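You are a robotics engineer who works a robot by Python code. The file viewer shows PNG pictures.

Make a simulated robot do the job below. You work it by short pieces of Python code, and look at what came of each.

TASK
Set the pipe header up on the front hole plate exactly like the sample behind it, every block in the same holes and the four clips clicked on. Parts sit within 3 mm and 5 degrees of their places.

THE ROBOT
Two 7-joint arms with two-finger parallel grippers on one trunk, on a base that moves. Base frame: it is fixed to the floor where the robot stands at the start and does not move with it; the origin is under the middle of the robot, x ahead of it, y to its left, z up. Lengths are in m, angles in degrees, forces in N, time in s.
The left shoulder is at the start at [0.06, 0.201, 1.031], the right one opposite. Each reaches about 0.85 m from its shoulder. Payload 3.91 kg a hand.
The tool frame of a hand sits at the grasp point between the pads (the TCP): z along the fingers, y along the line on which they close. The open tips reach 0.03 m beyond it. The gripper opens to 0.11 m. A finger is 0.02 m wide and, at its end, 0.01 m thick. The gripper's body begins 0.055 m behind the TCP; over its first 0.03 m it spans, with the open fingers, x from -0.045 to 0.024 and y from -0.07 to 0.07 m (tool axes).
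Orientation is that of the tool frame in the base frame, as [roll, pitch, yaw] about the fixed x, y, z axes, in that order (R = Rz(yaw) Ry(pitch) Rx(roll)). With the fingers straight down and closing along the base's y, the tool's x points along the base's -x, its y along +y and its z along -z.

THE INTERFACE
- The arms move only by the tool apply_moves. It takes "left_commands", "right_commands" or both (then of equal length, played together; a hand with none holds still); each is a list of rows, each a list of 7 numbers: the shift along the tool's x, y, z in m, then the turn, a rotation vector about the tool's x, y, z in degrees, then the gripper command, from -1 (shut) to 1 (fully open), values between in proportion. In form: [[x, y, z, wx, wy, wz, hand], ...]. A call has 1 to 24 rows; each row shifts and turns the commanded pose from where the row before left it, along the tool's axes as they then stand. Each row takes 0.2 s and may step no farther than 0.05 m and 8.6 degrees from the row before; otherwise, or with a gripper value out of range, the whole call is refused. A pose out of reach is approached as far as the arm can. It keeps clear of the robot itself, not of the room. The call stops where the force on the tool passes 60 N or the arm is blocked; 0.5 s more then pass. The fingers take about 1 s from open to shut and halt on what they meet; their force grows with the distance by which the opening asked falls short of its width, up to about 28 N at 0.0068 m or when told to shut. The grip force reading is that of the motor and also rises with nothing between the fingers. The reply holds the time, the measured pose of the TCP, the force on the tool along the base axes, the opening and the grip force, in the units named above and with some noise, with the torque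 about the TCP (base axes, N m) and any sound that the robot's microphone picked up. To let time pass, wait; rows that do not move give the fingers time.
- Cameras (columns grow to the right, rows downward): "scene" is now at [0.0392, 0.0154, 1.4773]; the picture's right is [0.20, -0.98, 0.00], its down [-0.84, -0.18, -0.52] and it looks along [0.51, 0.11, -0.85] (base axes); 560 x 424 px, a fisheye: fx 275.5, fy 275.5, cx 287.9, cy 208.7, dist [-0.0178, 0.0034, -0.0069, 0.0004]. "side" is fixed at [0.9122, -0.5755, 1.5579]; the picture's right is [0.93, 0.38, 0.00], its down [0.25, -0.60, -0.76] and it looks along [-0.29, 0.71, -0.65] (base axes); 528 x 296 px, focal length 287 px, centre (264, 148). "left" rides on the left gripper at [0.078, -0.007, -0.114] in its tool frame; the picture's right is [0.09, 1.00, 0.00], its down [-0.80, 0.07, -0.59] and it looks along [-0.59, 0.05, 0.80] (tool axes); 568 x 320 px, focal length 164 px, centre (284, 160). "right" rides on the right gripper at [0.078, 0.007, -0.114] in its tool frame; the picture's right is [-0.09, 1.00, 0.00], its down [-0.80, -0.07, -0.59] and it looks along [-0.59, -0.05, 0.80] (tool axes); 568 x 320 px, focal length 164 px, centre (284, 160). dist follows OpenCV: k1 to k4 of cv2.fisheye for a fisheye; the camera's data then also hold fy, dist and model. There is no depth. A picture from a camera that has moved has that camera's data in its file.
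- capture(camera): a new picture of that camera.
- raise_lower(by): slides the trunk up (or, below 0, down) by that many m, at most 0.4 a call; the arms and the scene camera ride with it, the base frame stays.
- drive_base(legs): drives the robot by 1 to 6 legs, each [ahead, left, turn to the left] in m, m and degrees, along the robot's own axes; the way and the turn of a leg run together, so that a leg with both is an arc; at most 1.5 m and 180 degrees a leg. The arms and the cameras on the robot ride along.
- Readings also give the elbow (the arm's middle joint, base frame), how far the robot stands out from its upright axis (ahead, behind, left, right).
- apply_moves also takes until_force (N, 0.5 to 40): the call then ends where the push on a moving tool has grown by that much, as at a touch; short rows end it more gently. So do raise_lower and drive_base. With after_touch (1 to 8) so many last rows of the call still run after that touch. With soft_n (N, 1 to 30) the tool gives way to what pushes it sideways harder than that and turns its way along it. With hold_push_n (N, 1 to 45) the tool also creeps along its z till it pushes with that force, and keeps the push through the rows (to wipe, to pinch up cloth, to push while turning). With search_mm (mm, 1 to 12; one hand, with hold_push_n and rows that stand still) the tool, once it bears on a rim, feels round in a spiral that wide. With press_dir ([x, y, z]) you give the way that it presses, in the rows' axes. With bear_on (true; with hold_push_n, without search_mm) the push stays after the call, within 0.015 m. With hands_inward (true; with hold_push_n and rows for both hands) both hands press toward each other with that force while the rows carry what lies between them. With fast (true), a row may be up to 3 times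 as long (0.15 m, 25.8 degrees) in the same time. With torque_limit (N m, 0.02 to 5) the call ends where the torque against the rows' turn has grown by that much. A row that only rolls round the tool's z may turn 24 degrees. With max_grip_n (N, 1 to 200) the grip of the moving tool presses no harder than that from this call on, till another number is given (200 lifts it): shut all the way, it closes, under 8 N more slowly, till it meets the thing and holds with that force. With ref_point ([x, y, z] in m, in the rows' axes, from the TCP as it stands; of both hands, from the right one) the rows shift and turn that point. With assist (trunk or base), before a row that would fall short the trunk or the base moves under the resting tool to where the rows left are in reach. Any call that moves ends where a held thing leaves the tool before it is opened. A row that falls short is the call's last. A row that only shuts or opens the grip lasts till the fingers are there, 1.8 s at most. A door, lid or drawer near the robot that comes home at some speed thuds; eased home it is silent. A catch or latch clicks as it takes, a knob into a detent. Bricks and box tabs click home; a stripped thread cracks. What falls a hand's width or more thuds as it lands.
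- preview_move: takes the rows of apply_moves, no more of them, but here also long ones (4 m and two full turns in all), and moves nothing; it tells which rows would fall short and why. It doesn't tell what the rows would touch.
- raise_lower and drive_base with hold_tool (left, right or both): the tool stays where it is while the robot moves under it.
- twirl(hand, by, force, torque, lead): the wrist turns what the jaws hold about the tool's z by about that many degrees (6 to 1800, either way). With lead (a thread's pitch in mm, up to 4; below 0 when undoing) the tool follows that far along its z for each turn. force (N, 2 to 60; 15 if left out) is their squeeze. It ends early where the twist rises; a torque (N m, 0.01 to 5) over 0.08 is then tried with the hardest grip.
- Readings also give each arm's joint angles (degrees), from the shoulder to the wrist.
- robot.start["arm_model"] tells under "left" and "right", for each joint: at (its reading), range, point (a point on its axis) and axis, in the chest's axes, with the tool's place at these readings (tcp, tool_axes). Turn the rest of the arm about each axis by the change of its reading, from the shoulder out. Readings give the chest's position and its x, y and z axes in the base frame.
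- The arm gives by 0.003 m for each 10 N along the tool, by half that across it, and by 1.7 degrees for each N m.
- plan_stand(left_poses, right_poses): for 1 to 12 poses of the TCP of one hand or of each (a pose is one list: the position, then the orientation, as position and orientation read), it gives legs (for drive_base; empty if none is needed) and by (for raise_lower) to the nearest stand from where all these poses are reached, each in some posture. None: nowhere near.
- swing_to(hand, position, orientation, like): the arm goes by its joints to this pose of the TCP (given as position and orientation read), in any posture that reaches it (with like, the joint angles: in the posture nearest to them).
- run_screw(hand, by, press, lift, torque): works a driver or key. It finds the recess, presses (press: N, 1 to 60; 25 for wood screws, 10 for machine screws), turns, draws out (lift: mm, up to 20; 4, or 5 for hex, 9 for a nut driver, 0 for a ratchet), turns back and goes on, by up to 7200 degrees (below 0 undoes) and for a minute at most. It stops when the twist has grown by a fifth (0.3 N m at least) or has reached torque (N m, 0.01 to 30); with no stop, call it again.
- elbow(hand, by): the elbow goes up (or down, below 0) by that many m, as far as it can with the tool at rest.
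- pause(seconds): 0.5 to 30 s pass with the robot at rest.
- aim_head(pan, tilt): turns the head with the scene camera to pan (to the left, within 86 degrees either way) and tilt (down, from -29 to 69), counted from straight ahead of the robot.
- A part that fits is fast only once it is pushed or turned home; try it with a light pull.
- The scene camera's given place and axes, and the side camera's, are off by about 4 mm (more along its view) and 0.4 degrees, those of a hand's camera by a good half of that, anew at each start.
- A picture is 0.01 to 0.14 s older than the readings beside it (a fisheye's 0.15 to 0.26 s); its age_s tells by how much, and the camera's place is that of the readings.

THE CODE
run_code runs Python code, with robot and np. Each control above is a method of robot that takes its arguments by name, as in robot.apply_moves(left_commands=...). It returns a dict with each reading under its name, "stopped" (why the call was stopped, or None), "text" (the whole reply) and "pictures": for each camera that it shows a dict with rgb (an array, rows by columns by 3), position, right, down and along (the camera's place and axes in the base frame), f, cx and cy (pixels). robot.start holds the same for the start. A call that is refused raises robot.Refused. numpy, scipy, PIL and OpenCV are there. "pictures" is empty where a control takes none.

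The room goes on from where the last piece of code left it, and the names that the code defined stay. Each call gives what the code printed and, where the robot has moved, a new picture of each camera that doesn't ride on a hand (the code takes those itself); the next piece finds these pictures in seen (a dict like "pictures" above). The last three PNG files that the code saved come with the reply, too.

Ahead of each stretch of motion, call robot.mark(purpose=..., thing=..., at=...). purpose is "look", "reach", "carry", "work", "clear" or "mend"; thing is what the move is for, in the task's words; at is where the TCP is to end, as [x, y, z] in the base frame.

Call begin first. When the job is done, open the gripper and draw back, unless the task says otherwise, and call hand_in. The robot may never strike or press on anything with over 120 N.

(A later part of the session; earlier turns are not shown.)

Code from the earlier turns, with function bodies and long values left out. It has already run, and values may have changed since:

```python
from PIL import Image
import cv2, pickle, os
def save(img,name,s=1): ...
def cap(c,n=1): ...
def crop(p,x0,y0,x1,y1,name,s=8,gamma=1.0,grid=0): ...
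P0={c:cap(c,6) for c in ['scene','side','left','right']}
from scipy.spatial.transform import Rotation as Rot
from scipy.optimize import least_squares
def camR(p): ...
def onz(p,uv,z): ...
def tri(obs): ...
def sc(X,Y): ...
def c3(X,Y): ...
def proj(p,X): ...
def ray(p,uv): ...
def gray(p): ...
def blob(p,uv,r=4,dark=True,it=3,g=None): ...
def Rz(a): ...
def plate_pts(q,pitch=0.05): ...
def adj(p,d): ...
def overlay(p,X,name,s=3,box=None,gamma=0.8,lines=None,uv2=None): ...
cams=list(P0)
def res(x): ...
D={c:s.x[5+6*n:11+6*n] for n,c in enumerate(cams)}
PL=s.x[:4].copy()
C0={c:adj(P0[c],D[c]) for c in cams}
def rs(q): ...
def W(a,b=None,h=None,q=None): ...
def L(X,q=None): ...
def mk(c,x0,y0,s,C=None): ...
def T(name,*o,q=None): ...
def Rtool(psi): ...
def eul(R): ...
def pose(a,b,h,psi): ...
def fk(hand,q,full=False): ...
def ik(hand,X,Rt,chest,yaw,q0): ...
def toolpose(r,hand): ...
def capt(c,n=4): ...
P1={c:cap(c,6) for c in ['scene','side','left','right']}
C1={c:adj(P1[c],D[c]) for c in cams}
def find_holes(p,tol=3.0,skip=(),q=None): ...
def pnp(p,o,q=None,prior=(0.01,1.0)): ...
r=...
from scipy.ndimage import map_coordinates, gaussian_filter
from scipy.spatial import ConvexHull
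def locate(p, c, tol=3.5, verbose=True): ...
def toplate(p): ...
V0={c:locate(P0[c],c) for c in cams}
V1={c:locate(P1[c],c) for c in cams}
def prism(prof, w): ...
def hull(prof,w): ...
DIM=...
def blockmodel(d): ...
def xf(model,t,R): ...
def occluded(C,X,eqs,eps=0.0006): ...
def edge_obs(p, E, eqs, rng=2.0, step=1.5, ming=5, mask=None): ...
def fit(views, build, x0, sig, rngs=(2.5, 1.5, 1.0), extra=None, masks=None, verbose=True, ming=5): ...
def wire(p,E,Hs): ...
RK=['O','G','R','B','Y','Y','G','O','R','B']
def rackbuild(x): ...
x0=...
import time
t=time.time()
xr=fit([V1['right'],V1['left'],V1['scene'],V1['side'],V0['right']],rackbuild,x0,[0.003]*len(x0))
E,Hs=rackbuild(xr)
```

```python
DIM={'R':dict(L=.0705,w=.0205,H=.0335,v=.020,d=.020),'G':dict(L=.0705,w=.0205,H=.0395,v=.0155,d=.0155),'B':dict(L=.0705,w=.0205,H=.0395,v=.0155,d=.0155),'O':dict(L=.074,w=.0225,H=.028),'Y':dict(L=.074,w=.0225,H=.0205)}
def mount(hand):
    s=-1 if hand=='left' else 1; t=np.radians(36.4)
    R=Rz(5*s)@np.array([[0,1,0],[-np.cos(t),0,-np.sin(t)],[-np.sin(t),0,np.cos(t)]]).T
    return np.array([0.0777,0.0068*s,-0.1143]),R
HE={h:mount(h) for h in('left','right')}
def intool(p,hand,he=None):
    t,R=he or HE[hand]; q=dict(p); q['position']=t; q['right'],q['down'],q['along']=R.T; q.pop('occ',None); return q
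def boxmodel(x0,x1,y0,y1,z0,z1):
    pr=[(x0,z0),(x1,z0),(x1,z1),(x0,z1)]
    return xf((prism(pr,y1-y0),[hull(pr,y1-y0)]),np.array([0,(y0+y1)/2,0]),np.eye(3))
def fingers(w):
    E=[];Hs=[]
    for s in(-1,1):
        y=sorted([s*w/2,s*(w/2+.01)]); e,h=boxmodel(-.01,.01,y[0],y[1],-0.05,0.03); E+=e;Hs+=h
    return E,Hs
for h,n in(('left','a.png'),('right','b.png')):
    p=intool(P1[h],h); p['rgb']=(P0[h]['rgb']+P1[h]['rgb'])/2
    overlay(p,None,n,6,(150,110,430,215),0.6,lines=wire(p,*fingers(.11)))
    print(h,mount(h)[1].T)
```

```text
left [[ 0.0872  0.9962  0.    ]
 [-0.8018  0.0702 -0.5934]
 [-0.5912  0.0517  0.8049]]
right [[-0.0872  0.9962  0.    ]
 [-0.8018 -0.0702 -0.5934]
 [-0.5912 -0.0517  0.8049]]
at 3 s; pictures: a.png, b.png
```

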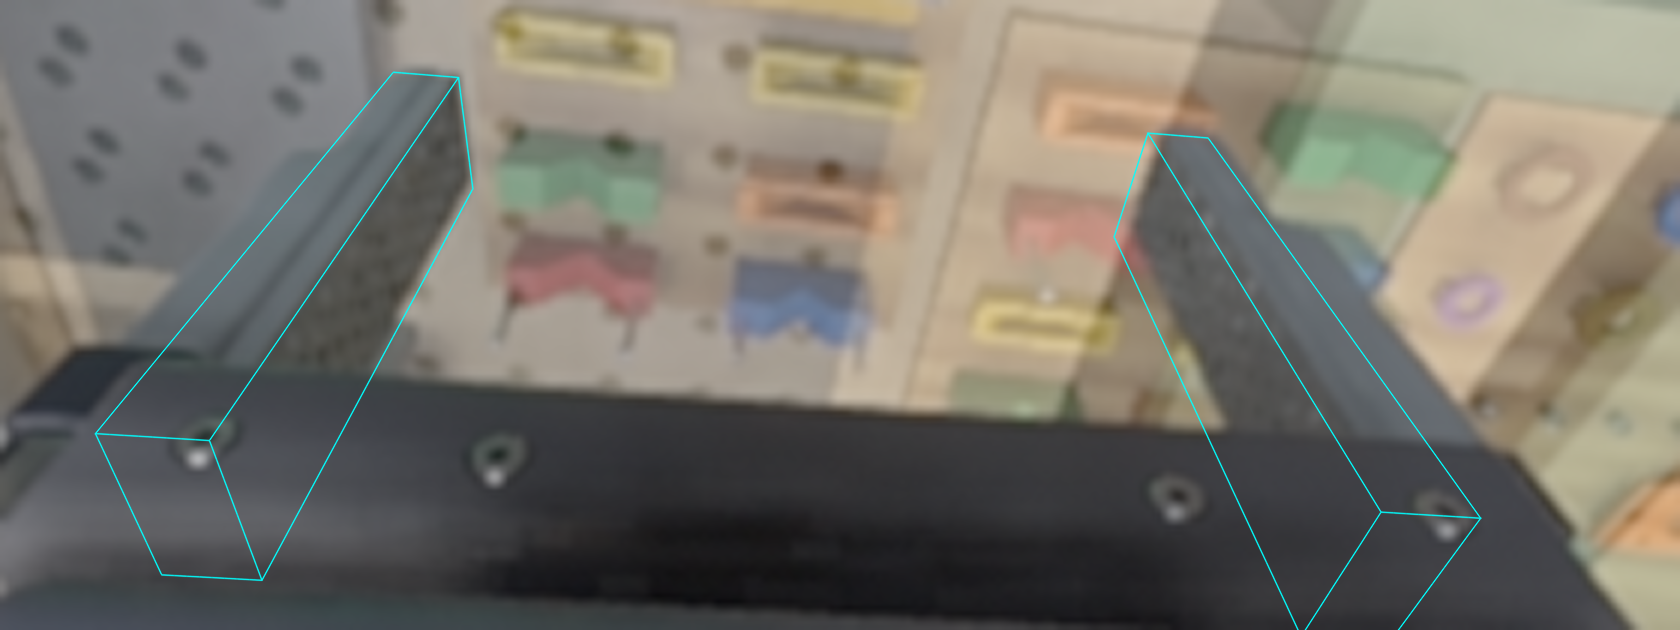

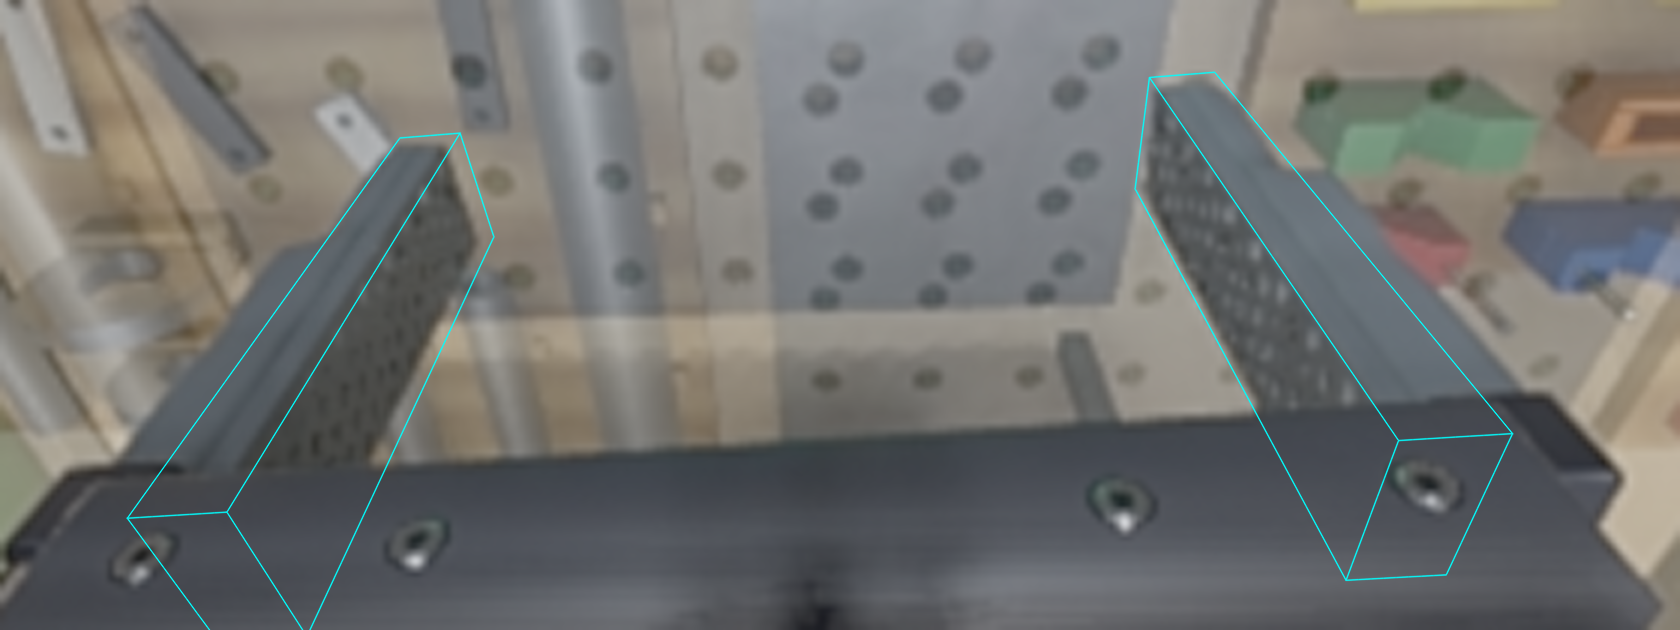

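```python
def fingmodel(w,xw=.01,zt=.03):
    E=[];Hs=[]
    for s in(-1,1):
        y=s*w/2
        E.append((np.array([-xw,y,-0.012]),np.array([-xw,y,zt]),np.array([0,-s,0.]),np.array([-1,0,0.])))
        E.append((np.array([-xw,y,zt]),np.array([xw,y,zt]),np.array([0,-s,0.]),np.array([0,0,1.])))
        E.append((np.array([xw,y,-0.025]),np.array([xw,y,zt]),np.array([0,-s,0.]),np.array([1,0,0.])))
        E.append((np.array([xw,y,zt]),np.array([xw,y+s*.009,zt]),np.array([0,0,1.]),np.array([1,0,0.])))
    return E,Hs
for h in('left','right'):
    vs=[intool(P0[h],h,mount(h)),intool(P1[h],h,mount(h))]
    t0,R0=mount(h)
    def fb(x):
        E,_=fingmodel(x[6],x[7],x[8]); R=Rot.from_rotvec(np.radians(x[3:6])).as_matrix()
        # the camera sits at t0+x[:3] turned by R: move the model the opposite way
        return xf((E,[]),t0-R.T@(t0+x[:3]),R.T)
    x=fit(vs,fb,[0,0,0,0,0,0,.11,.01,.03],[.002,.002,.002,.2,.2,.2,.0005,.0004,.0005],rngs=(3,2,1.5),ming=2)
    print(h,np.round(x[:3]*1000,2),np.round(x[3:6],2),x[6:])
    HE[h]=(t0+x[:3],Rot.from_rotvec(np.radians(x[3:6])).as_matrix()@R0)
    overlay(vs[1],None,h+'.png',6,(150,110,430,215),0.6,lines=wire(vs[1],*fb(x)))
def tool_from(v,hand):
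    t,R=HE[hand]; Rt=camR(v)@R.T; return v['position']-Rt@t,Rt
def show(pos,R):
    return 'pos %s psi %.2f tilt %s'%(np.round(pos*1000,1),np.degrees(np.arctan2(R[1,0],R[0,0]))%360,np.round(np.degrees(R[:2,2]),2))
def reading(r,hand):
    X,R=toolpose(r,hand); return L(X),Rz(PL[3]).T@R
for h in('left','right'):
    print(h,'pic0',show(*tool_from(V0[h],h))); print(h,'read',show(*reading(robot.start,h)))
    print(h,'pic1',show(*tool_from(V1[h],h))); print(h,'read',show(*reading(r,h)))
```

```text
edges 193 median px 0.12
left [-0.03 -1.16  2.41] [ 0.44 -0.38 -1.16] [0.1102 0.0098 0.0299]
edges 252 median px 0.1
right [-1.61  1.15  5.13] [ 0.19 -0.    0.02] [0.1103 0.0095 0.0299]
left pic0 pos [-98.  317.3 300.8] psi 182.00 tilt [-0.36  0.28]
left read pos [-98.4 317.3 296.6] psi 183.32 tilt [0.09 0.11]
left pic1 pos [ 19.7 557.5 302.9] psi 181.78 tilt [-0.48  0.3 ]
left read pos [ 20.  559.  297.8] psi 183.22 tilt [ 0.01 -0.1 ]
right pic0 pos [-44.7  -4.5 258.6] psi 183.36 tilt [-0.    0.08]
right read pos [-42.7  -5.4 256. ] psi 183.22 tilt [ 0.01 -0.1 ]
right pic1 pos [ 71.1 235.9 259.2] psi 183.25 tilt [ 0.09 -0.03]
right read pos [ 73.9 236.8 255.9] psi 183.12 tilt [ 0.01 -0.1 ]
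at 3 s; pictures: left.png, right.png
```

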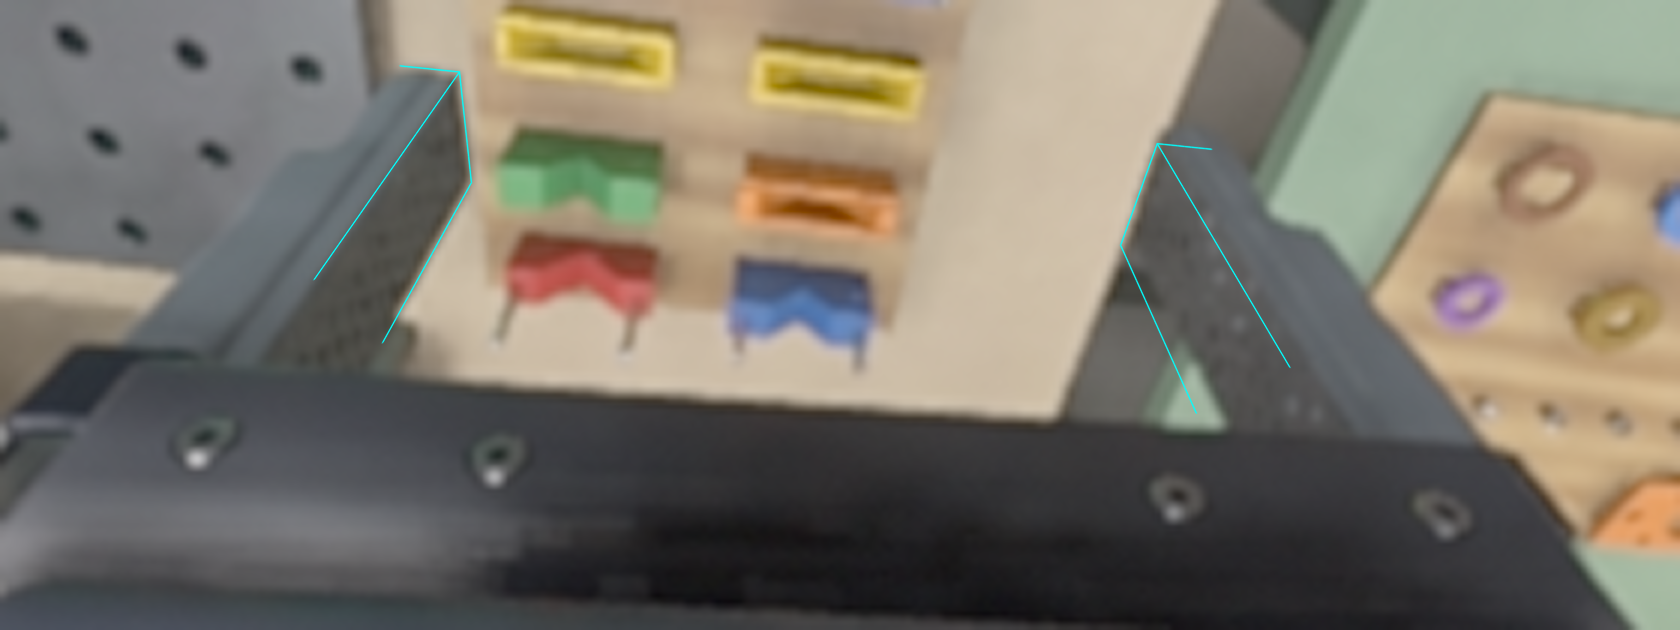

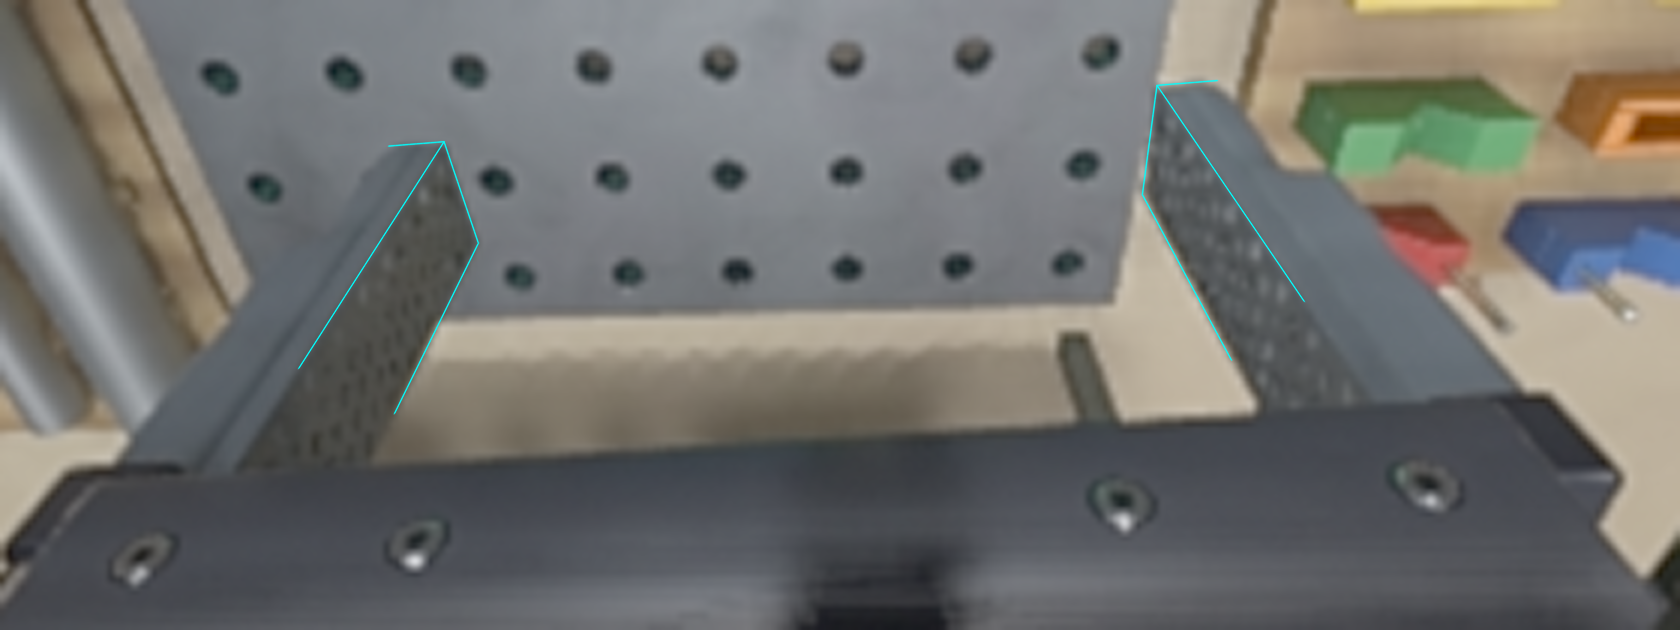

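```python
rd1={'left':[[-180.0,0.1,179.8],[-179.9,0,179.9],[-179.9,0,179.9]],'right':[[180,0,179.8],r['right_orientation']]}
for h in('left','right'):
    Ra=reading(robot.start,h)[1]; Rb=Rz(PL[3]).T@Rot.from_euler('xyz',rd1[h],degrees=True).mean().as_matrix()
    Rm=Rot.from_matrix([Ra.T@camR(V0[h]),Rb.T@camR(V1[h]),Rb.T@camR(V1[h]),mount(h)[1]]).mean().as_matrix()
    t0=mount(h)[0]; vs=[intool(P0[h],h,(t0,Rm)),intool(P1[h],h,(t0,Rm))]
    fb=lambda x:xf(fingmodel(x[3],x[4],x[5]),-x[:3],np.eye(3))
    x=fit(vs,fb,([0,-.0015,.001] if h=='left' else [-.0015,.001,.005])+[.11,.0095,.03],[.002,.002,.002,.0003,.0003,.0003],rngs=(1.5,1.2),ming=2)
    HE[h]=(t0+x[:3],Rm); print(h,np.round(x*1000,2),np.round(Rot.from_matrix(Rm@mount(h)[1].T).as_rotvec(degrees=True),2))
    print(h,'pic0',show(*tool_from(V0[h],h))); print(h,'read',show(*reading(robot.start,h)))
    print(h,'pic1',show(*tool_from(V1[h],h))); print(h,'read',show(*reading(r,h)))
    overlay(vs[0],None,h+'.png',6,(150,110,430,215),0.6,lines=wire(vs[1],*fb(x)))

def Rp(psi):
    x=Rz(psi)@np.array([1,0,0.]); z=np.array([0,0,-1.]); return np.c_[x,np.cross(z,x),z]
S={}; LOG=[]
for h in('left','right'):
    X,R=tool_from(V1[h],h); S[h]=dict(X=X,R=R,psi=np.degrees(np.arctan2(R[1,0],R[0,0]))%360,w=0.11)
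def path(hand,wps,rad=0.04,v=0.042,wv=7.8,ease=(1.5,2.5)):
    # wps: (a,b,h,psi,opening) in the plate frame; corners are rounded; returns a function of 0..1 and the rows needed
    s=S[hand]; Pn=[np.r_[s['X'],s['psi'],s['w']]]+[np.array(w[:5],float) for w in wps]
    rads=[0]+[w[5] if len(w)>5 else rad for w in wps]
    pts=[Pn[0]]
    for i in range(1,len(Pn)-1):
        a,b,c=Pn[i-1:i+2]; l1=max(np.linalg.norm((a-b)[:3]),1e-6); l2=max(np.linalg.norm((c-b)[:3]),1e-6)
        f1=min(rads[i]/l1,1.0 if i==1 else .5); f2=min(rads[i]/l2,1.0 if i==len(Pn)-2 else .5)
        p,q=b+(a-b)*f1,b+(c-b)*f2
        pts+=[(1-t)**2*p+2*t*(1-t)*b+t*t*q for t in np.linspace(0,1,12)]
    pts.append(Pn[-1]); pts=np.array(pts); d=np.diff(pts,axis=0)
    ds=np.maximum(np.linalg.norm(d[:,:3],axis=1)/v,abs(d[:,3])/wv)+1e-6; cs=np.r_[0,np.cumsum(ds)]
    n=max(1,int(np.ceil(cs[-1]+sum(ease)/2)))
    def sample(n):
        t=(np.arange(n*20)+.5)/20; sp=np.minimum(1,np.minimum(t/max(ease[0],1e-3),(n-t)/max(ease[1],1e-3)))
        u=np.cumsum(sp)[19::20]; u=u/u[-1]*cs[-1]
        return np.stack([np.interp(u,cs,pts[:,k]) for k in range(5)],1)
    return sample,n
def rows_for(hand,Q):
    X,R=S[hand]['X'],S[hand]['R']; rows=[]
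    off=Rot.from_matrix(Rp(S[hand]['psi']).T@R).as_rotvec()
    for k,q in enumerate(Q):
        R2=Rp(q[3])@Rot.from_rotvec(off*max(0,1-(k+1)/min(len(Q),3))).as_matrix()
        rows.append([float(z) for z in np.r_[R.T@(q[:3]-X),Rot.from_matrix(R.T@R2).as_rotvec(degrees=True),np.clip(q[4]/.055-1,-1,1)]]); X,R=q[:3],R2
    return rows
def brief(r,hands):
    for h in hands:
        print(h,'t',r['time'],'stop',r['stopped'],'| read',show(*reading(r,h)),'| F',np.round(Rz(PL[3]).T@np.array(r[h+'_ft_force']),1),'M',np.round(Rz(PL[3]).T@np.array(r[h+'_moment']),2),'w',r[h+'_gripper_width'],'gf',r[h+'_grasp_force'],'q',np.round(r[h+'_joint angles']).astype(int))
    known=('time','left_','right_','trunk','robot x','stands out','chest','head pan')
    ex=[l for l in r['text'].split('\n') if not l.startswith(known)]
    if ex: print('  >>',ex)
def go(left=None,right=None,preview=False,pre=None,post=None,**kw):
    global last
    pk={k:kw.pop(k) for k in('rad','v','wv','ease') if k in kw}
    todo={h:path(h,w,**pk) for h,w in(('left',left),('right',right)) if w}
    n=max(v[1] for v in todo.values()); Q={h:v[0](n) for h,v in todo.items()}
    cmd={h+'_commands':(pre or [])+rows_for(h,Q[h])+(post or []) for h in Q}
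    if preview:
        print(n,'rows');print(robot.preview_move(**cmd)['text']); return Q
    last=robot.apply_moves(**cmd,**kw)
    for h in Q:
        q=Q[h][-1]; S[h]=dict(X=q[:3].copy(),R=Rp(q[3]),psi=q[3],w=(q[4] if not post else (post[-1][6]+1)*.055))
        LOG.append((h,dict(S[h]),reading(last,h),last['stopped']))
    brief(last,list(Q)); return last
def mark(purpose,thing,X): robot.mark(purpose=purpose,thing=thing,at=[round(float(v),4) for v in W(np.array(X[:3],float))])
Q=go(left=[(0.18,0.475,0.115,270,0.036)],right=[(0.12,-0.22,0.20,180,0.11)],preview=True)
```

```text
edges 161 median px 0.17
left [ -0.71  -2.1   -1.45 109.96   9.48  30.04] [0.09 0.08 0.16]
left pic0 pos [-98.  319.4 297.5] psi 183.32 tilt [ 0.11 -0.05]
left read pos [-98.4 317.3 296.6] psi 183.32 tilt [0.09 0.11]
left pic1 pos [ 19.7 559.5 299.6] psi 183.10 tilt [-0.01 -0.03]
left read pos [ 20.  559.  297.8] psi 183.22 tilt [ 0.01 -0.1 ]
edges 253 median px 0.11
right [ -1.66   0.71   5.6  110.02   9.52  29.99] [ 0.09 -0.05 -0.09]
right pic0 pos [-44.9  -4.4 259. ] psi 183.26 tilt [-0.05 -0.02]
right read pos [-42.7  -5.4 256. ] psi 183.22 tilt [ 0.01 -0.1 ]
right pic1 pos [ 71.  236.  259.6] psi 183.14 tilt [ 0.05 -0.13]
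right read pos [ 73.9 236.8 255.9] psi 183.12 tilt [ 0.01 -0.1 ]
14 rows
every row is in reach
at 3 s; pictures: scene, side, left.png, right.png
```

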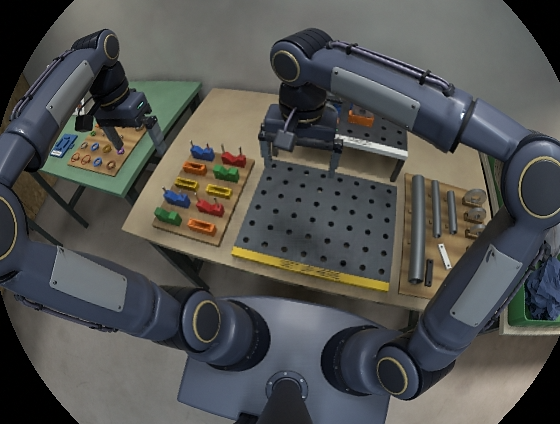

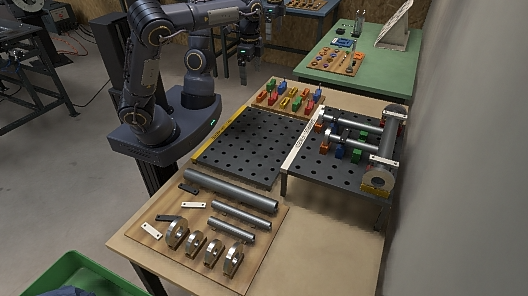

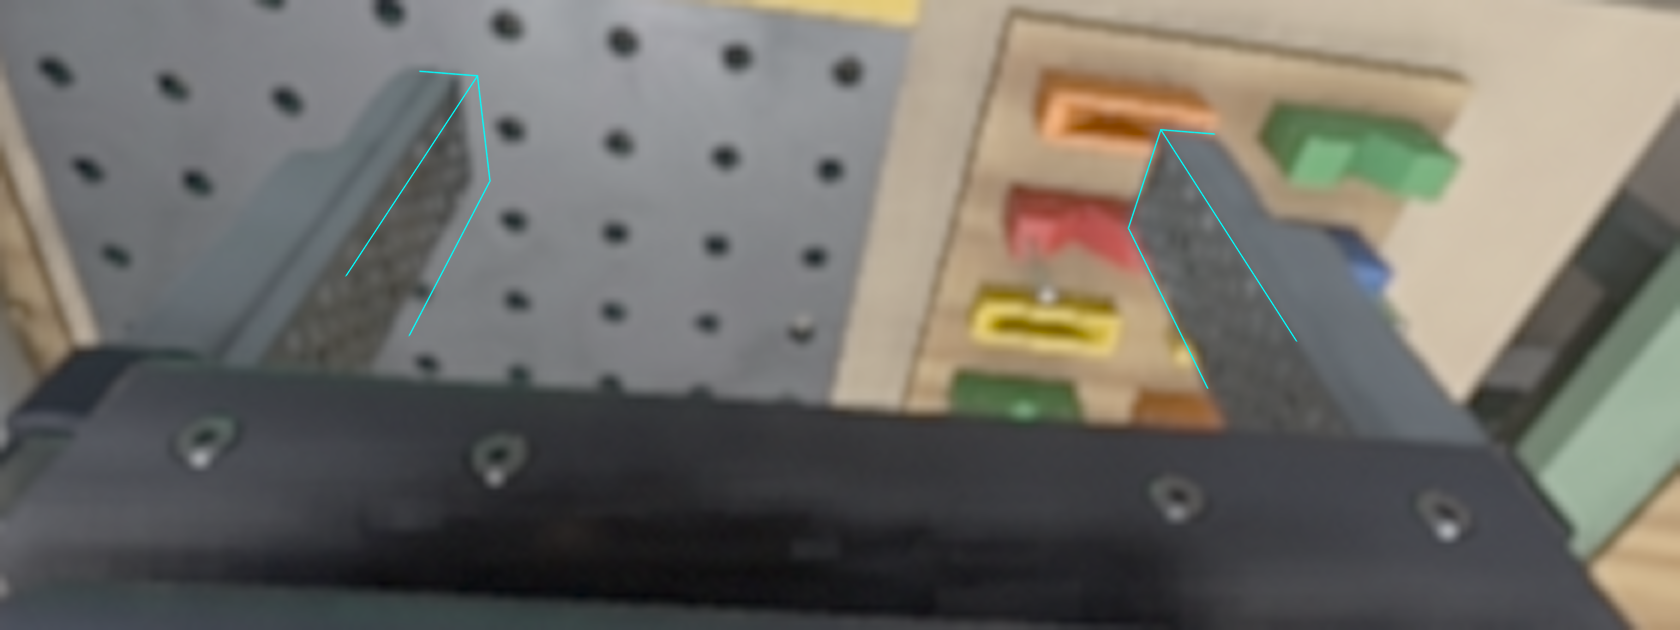

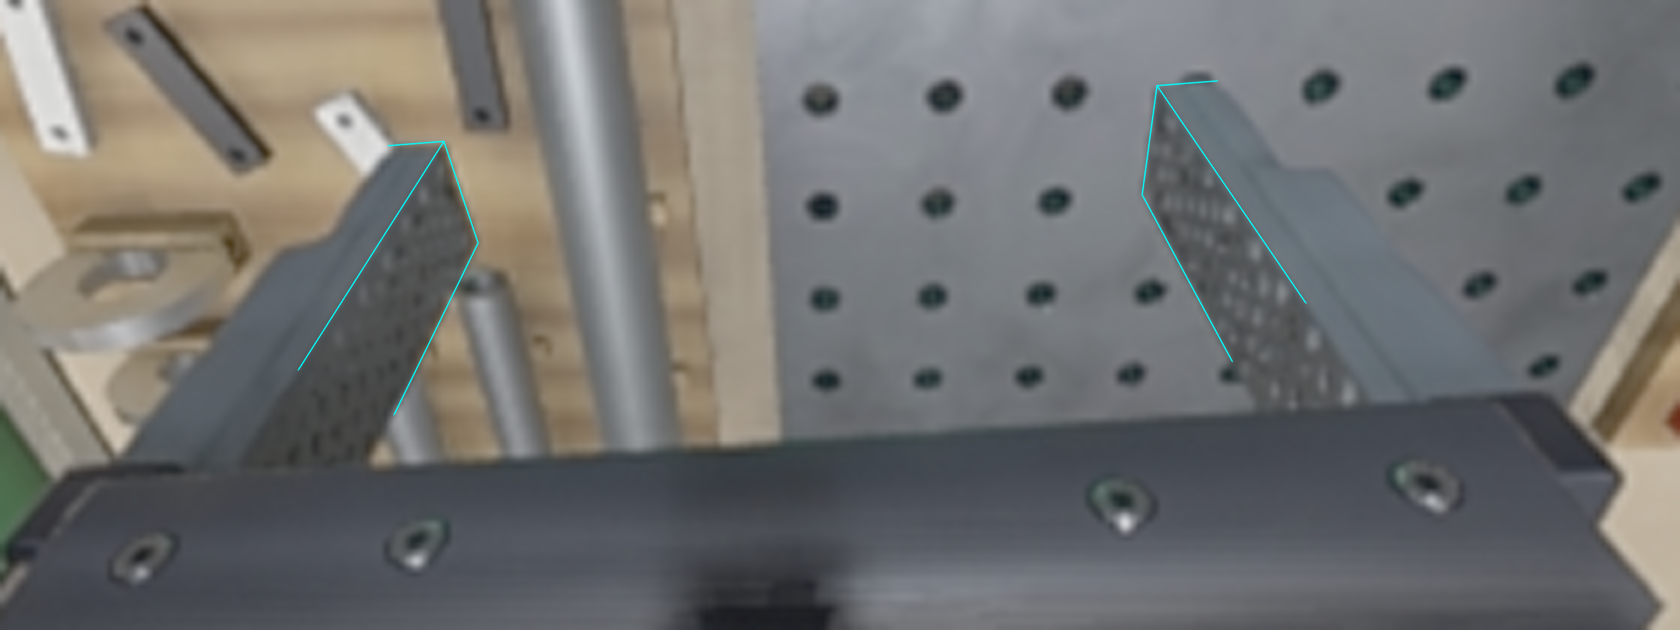

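```python
h='left'; Rm=HE[h][1]; t0=mount(h)[0]; vs=[intool(P0[h],h,(t0,Rm)),intool(P1[h],h,(t0,Rm))]
x=fit(vs,fb,[0.0,-.0006,.003,.11,.0095,.03],[.002,.002,.002,.0003,.0003,.0003],rngs=(1.5,1.2),ming=2)
HE[h]=(t0+x[:3],Rm); print(np.round(x*1000,2)); print(h,'pic1',show(*tool_from(V1[h],h)))
overlay(vs[0],None,h+'.png',6,(150,110,430,215),0.6,lines=wire(vs[1],*fb(x)))
X,R=tool_from(V1[h],h); S[h]=dict(X=X,R=R,psi=np.degrees(np.arctan2(R[1,0],R[0,0]))%360,w=0.11)
mark('reach','green V block',(0.18,0.475,0.024))
r=go(left=[(0.18,0.475,0.115,270,0.036)],right=[(0.12,-0.22,0.20,180,0.11)])
P2={c:cap(c,5) for c in cams}
save(P2['left']['rgb'],'a.png',3); save(P2['right']['rgb'],'b.png',3)
```

```text
edges 126 median px 0.16
[  1.2   -0.58   2.31 109.95   9.64  30.01]
left pic1 pos [ 21.7 558.1 303.4] psi 183.10 tilt [-0.01 -0.03]
left t 7.3 stop None | read pos [176.4 474.4 109.9] psi 270.22 tilt [-0. -0.] | F [ 0.9 -0.2  0.6] M [-0.02 -0.04  0.  ] w 0.036 gf 0.1 q [ -2  27 -10  91 -18  61  89]
right t 7.3 stop None | read pos [ 123.3 -219.9  195.1] psi 180.22 tilt [-0.   0.2] | F [ 1.3 -0.2 -0.1] M [0.03 0.02 0.01] w 0.1103 gf 0.1 q [ 22   8   5  93 -20  74 -10]
  >> ["left joints allow a turn about the tool's z of: [280.0, -140.0]", "right joints allow a turn about the tool's z of: [180.0, -160.0]"]
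at 7 s; pictures: scene, side, left.png, a.png, b.png
```

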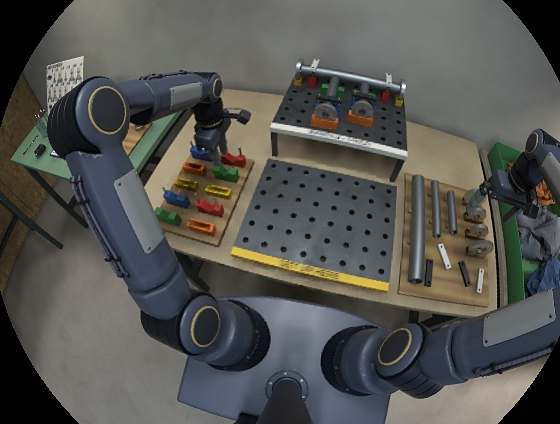

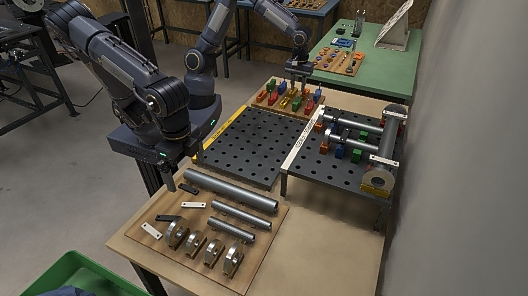

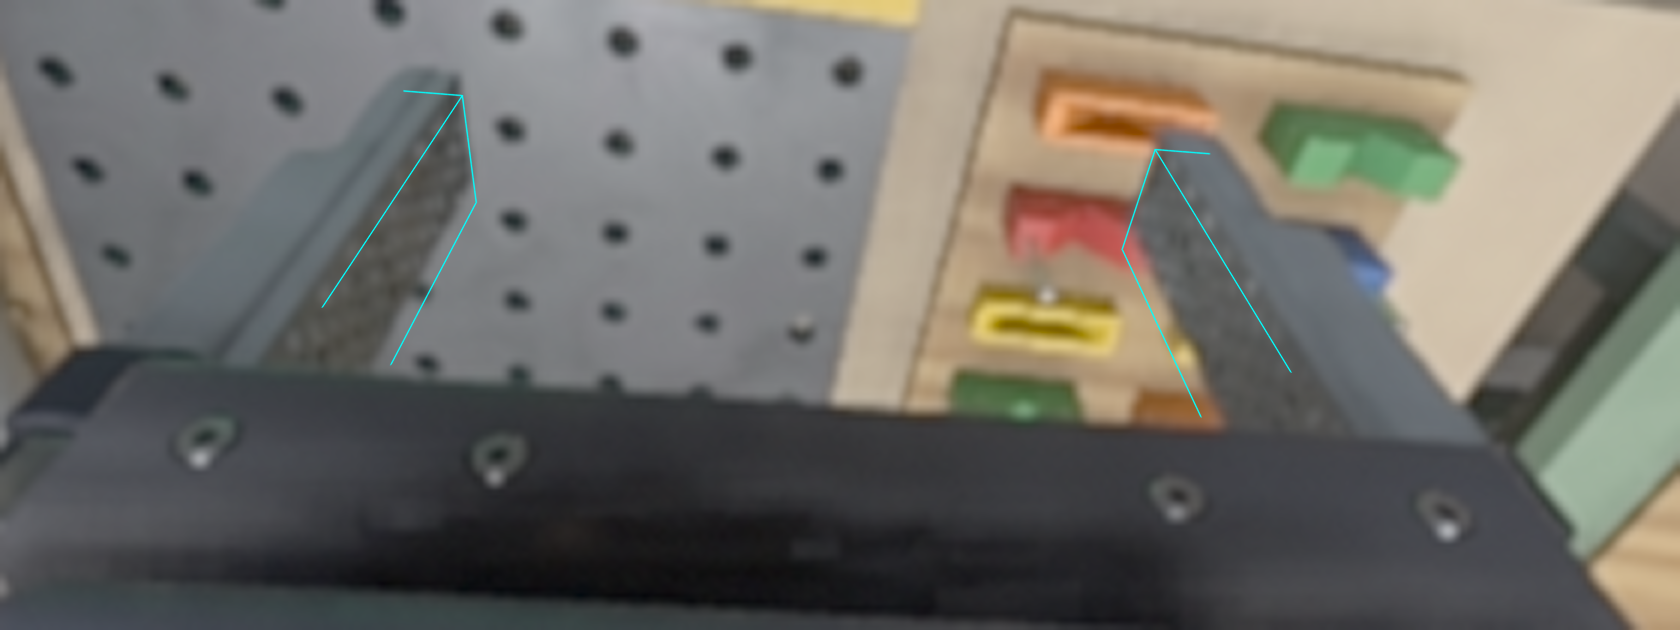

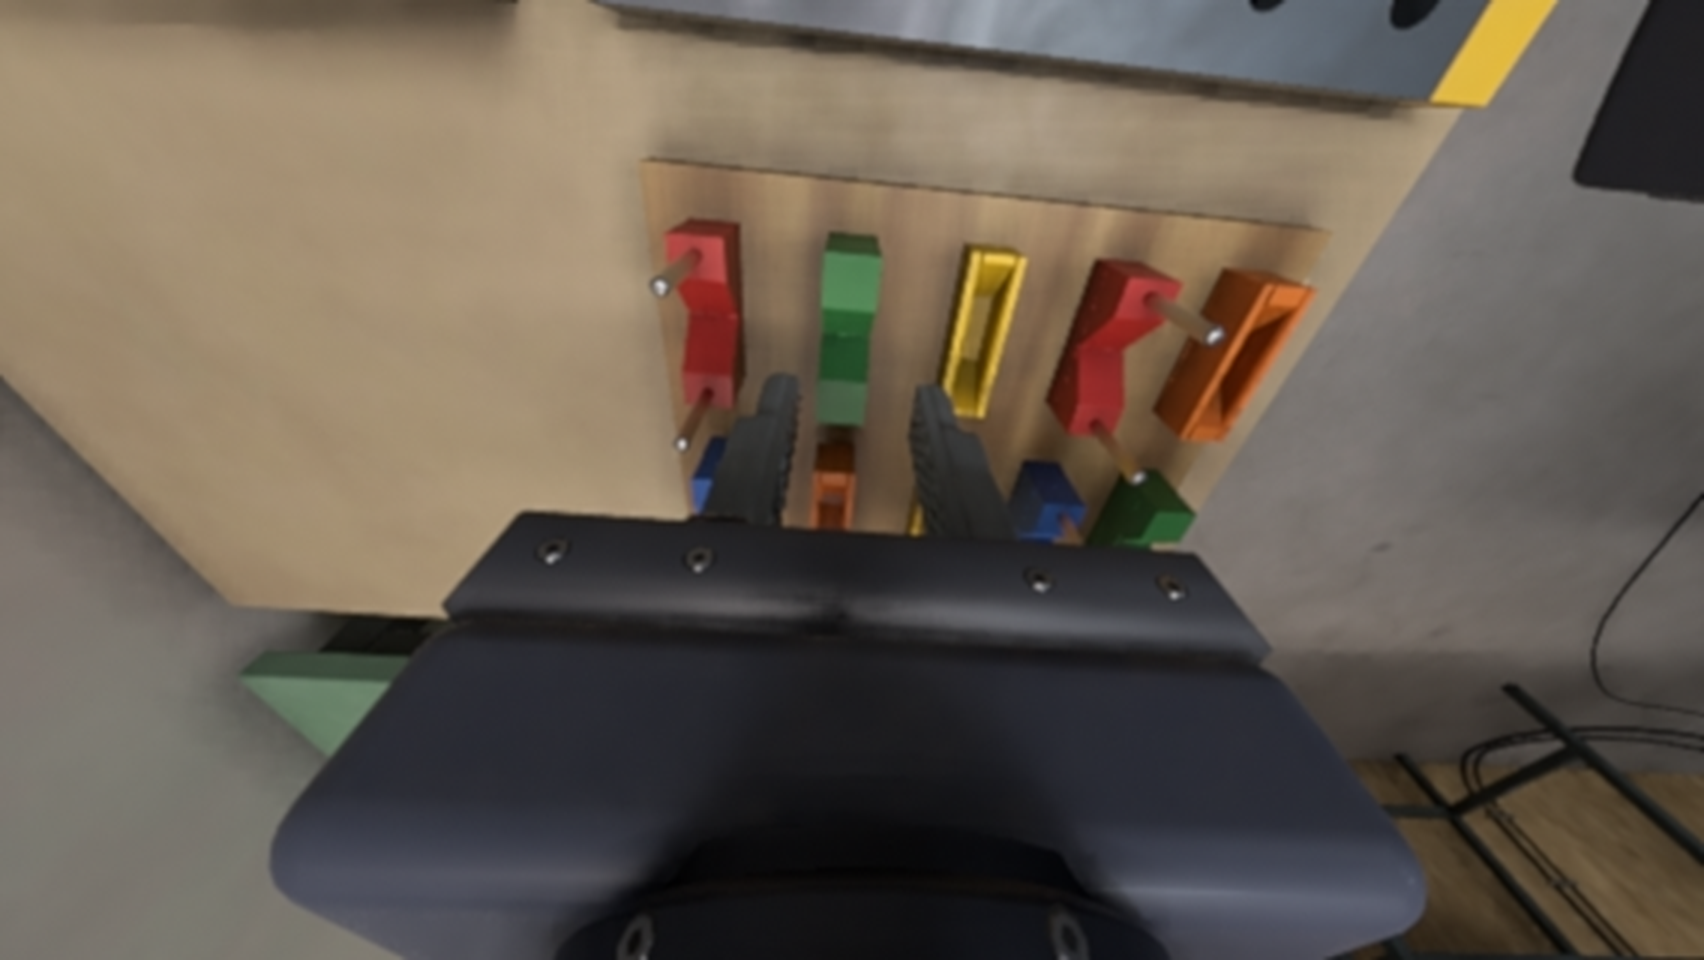

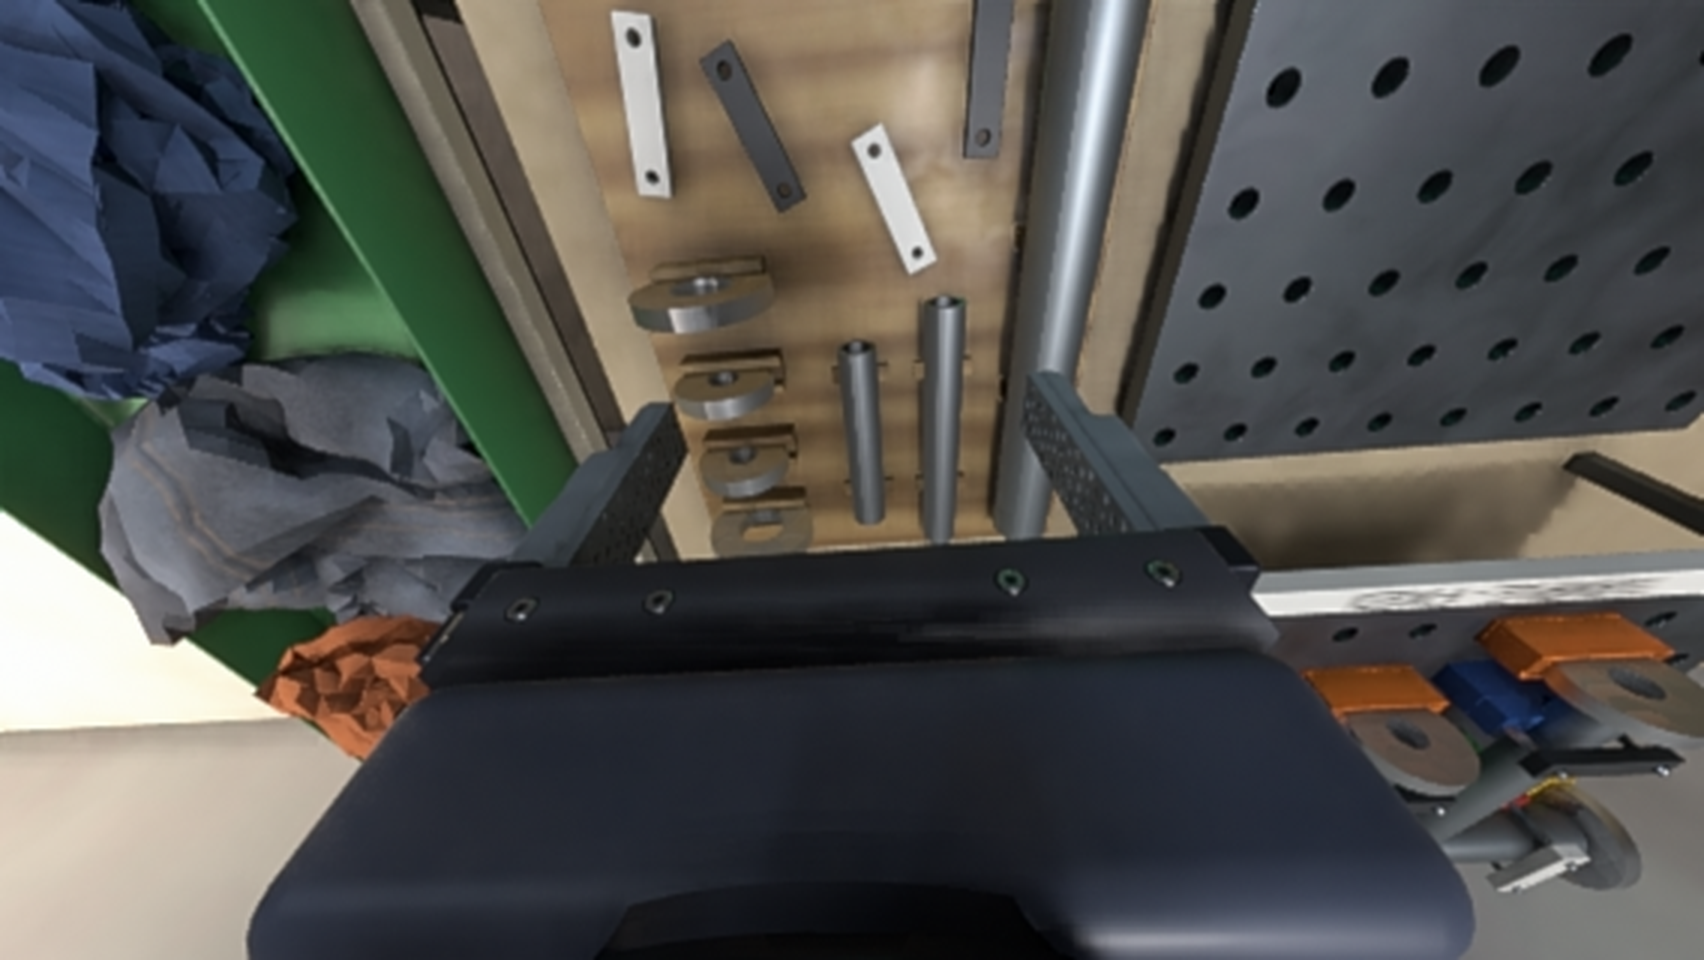

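```python
h='left'; Rm=HE[h][1]; t0=mount(h)[0]
U=np.array([[459,77],[470,180],[1160,135],[1131,232]])/6+[150-.5,110-.5]
XF=np.array([[.0095,-.055,.03],[-.0095,-.055,.03],[.0095,.055,.03],[-.0095,.055,.03]])
s=least_squares(lambda d:(proj(intool(P1[h],h,(t0+d/1000,Rm)),XF)-U).ravel(),np.zeros(3)); print(s.x,s.fun)
vs=[intool(P0[h],h,(t0,Rm)),intool(P1[h],h,(t0,Rm))]
x=fit(vs,fb,list(s.x/1000)+[.11,.0095,.03],[.002,.002,.002,.0001,.0001,.0001],rngs=(1.2,1.0),ming=3); print(x*1000)
HE[h]=(t0+x[:3],Rm)
a1=overlay(vs[0],None,None,6,(150,110,430,195),0.6,lines=wire(vs[1],*fb(x)))
p=intool(P2[h],h); a2=overlay(p,None,None,6,(150,110,430,195),0.6,lines=wire(p,*fingmodel(.036,.0095)))
Image.fromarray(np.vstack([a1,a2])).save('a.png')
def handview(p,hand,X=None,R=None):
    X=S[hand]['X'] if X is None else X; R=S[hand]['R'] if R is None else R
    t,Rc=HE[hand]; q=dict(p); q['position']=X+R@t; q['right'],q['down'],q['along']=(R@Rc).T; q['hand']=hand
    return q
def handmask(hand,w):
    p=intool(P1[hand],hand); m=np.zeros((320,568),np.uint8)
    for s in(-1,1):
        for z0,z1,th in((-.055,.031,.0105),(-.055,.002,.019)):
            c=np.array([[x,s*y,z] for x in(-.011,.011) for y in(w/2-.0005,w/2+th) for z in(z0,z1)])
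            cv2.fillConvexPoly(m,cv2.convexHull(np.round(proj(p,c)).astype(np.int32)),1)
    body={'left':[(172,169),(401,183),(425,215),(480,290),(480,320),(85,320),(85,280),(145,200)],'right':[(160,186),(412,173),(428,210),(495,300),(495,320),(78,320),(78,300),(137,218)]}[hand]
    cv2.fillPoly(m,[np.array(body,np.int32)],1)
    return cv2.dilate(m,np.ones((5,5),np.uint8))>0
BL={i:dict(k=RK[i],X=np.array([0.06*(i//2),0.475+0.11*(i%2),-0.0107]),yaw=90) for i in range(10)}
def scene_model(skip=()):
    E=[];Hs=[]
    for i,b in BL.items():
        if i in skip: continue
        e,h=xf(blockmodel(DIM[b['k']]),b['X'],Rz(b['yaw'])); E+=e;Hs+=h
    return E,Hs
def refine_on_blocks(v,skip=(),rngs=(4,2.5,1.5,1),rot=0.15):
    M=scene_model(skip); C=v['position']
    def bb(x):
        R=Rot.from_rotvec(np.radians(x[3:])).as_matrix(); return xf(M,C-R.T@(C+x[:3]),R.T)
    x=fit([v],bb,np.zeros(6),[.004]*3+[rot]*3,rngs=rngs); R=Rot.from_rotvec(np.radians(x[3:])).as_matrix()
    q=dict(v); q['position']=C+x[:3]
    for k in('right','down','along'): q[k]=R@v[k]
    return q
v=handview(P2['left'],'left',np.array([.177,.475,.112])); v['mask']=handmask('left',.036)
v=refine_on_blocks(v,skip=(0,4,5,7)); print(show(*tool_from(v,'left'))); print('pic1',show(*tool_from(V1['left'],'left')))
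overlay(v,None,'b.png',6,(200,50,450,190),lines=wire(v,*scene_model()))
V2={'left':v,'right':locate(P2['right'],'right'),'scene':locate(P2['scene'],'scene'),'side':locate(P2['side'],'side')}
print(show(*tool_from(V2['right'],'right')))
crop(P2['scene'],260,50,420,165,'c.png',10,0.7,10)
```

```text
[-2.384  -0.451   2.7747] [-0.2074 -0.1824  0.3329  0.7143  0.3036 -0.5937 -0.4391  0.1008]
edges 226 median px 0.11
[ -2.7628  -0.459    2.032  110.0047   9.3917  30.0017]
edges 452 median px 0.34
pos [177.1 473.7 113.6] psi 270.31 tilt [-0.34  0.17]
pic1 pos [ 17.7 557.8 303.1] psi 183.10 tilt [-0.01 -0.03]
right holes 29 err 0.06
scene holes 48 err 0.1
side holes 37 err 0.1
pos [ 120.6 -219.5  198.9] psi 180.20 tilt [-0.22  0.22]
at 7 s; pictures: a.png, b.png, c.png
```

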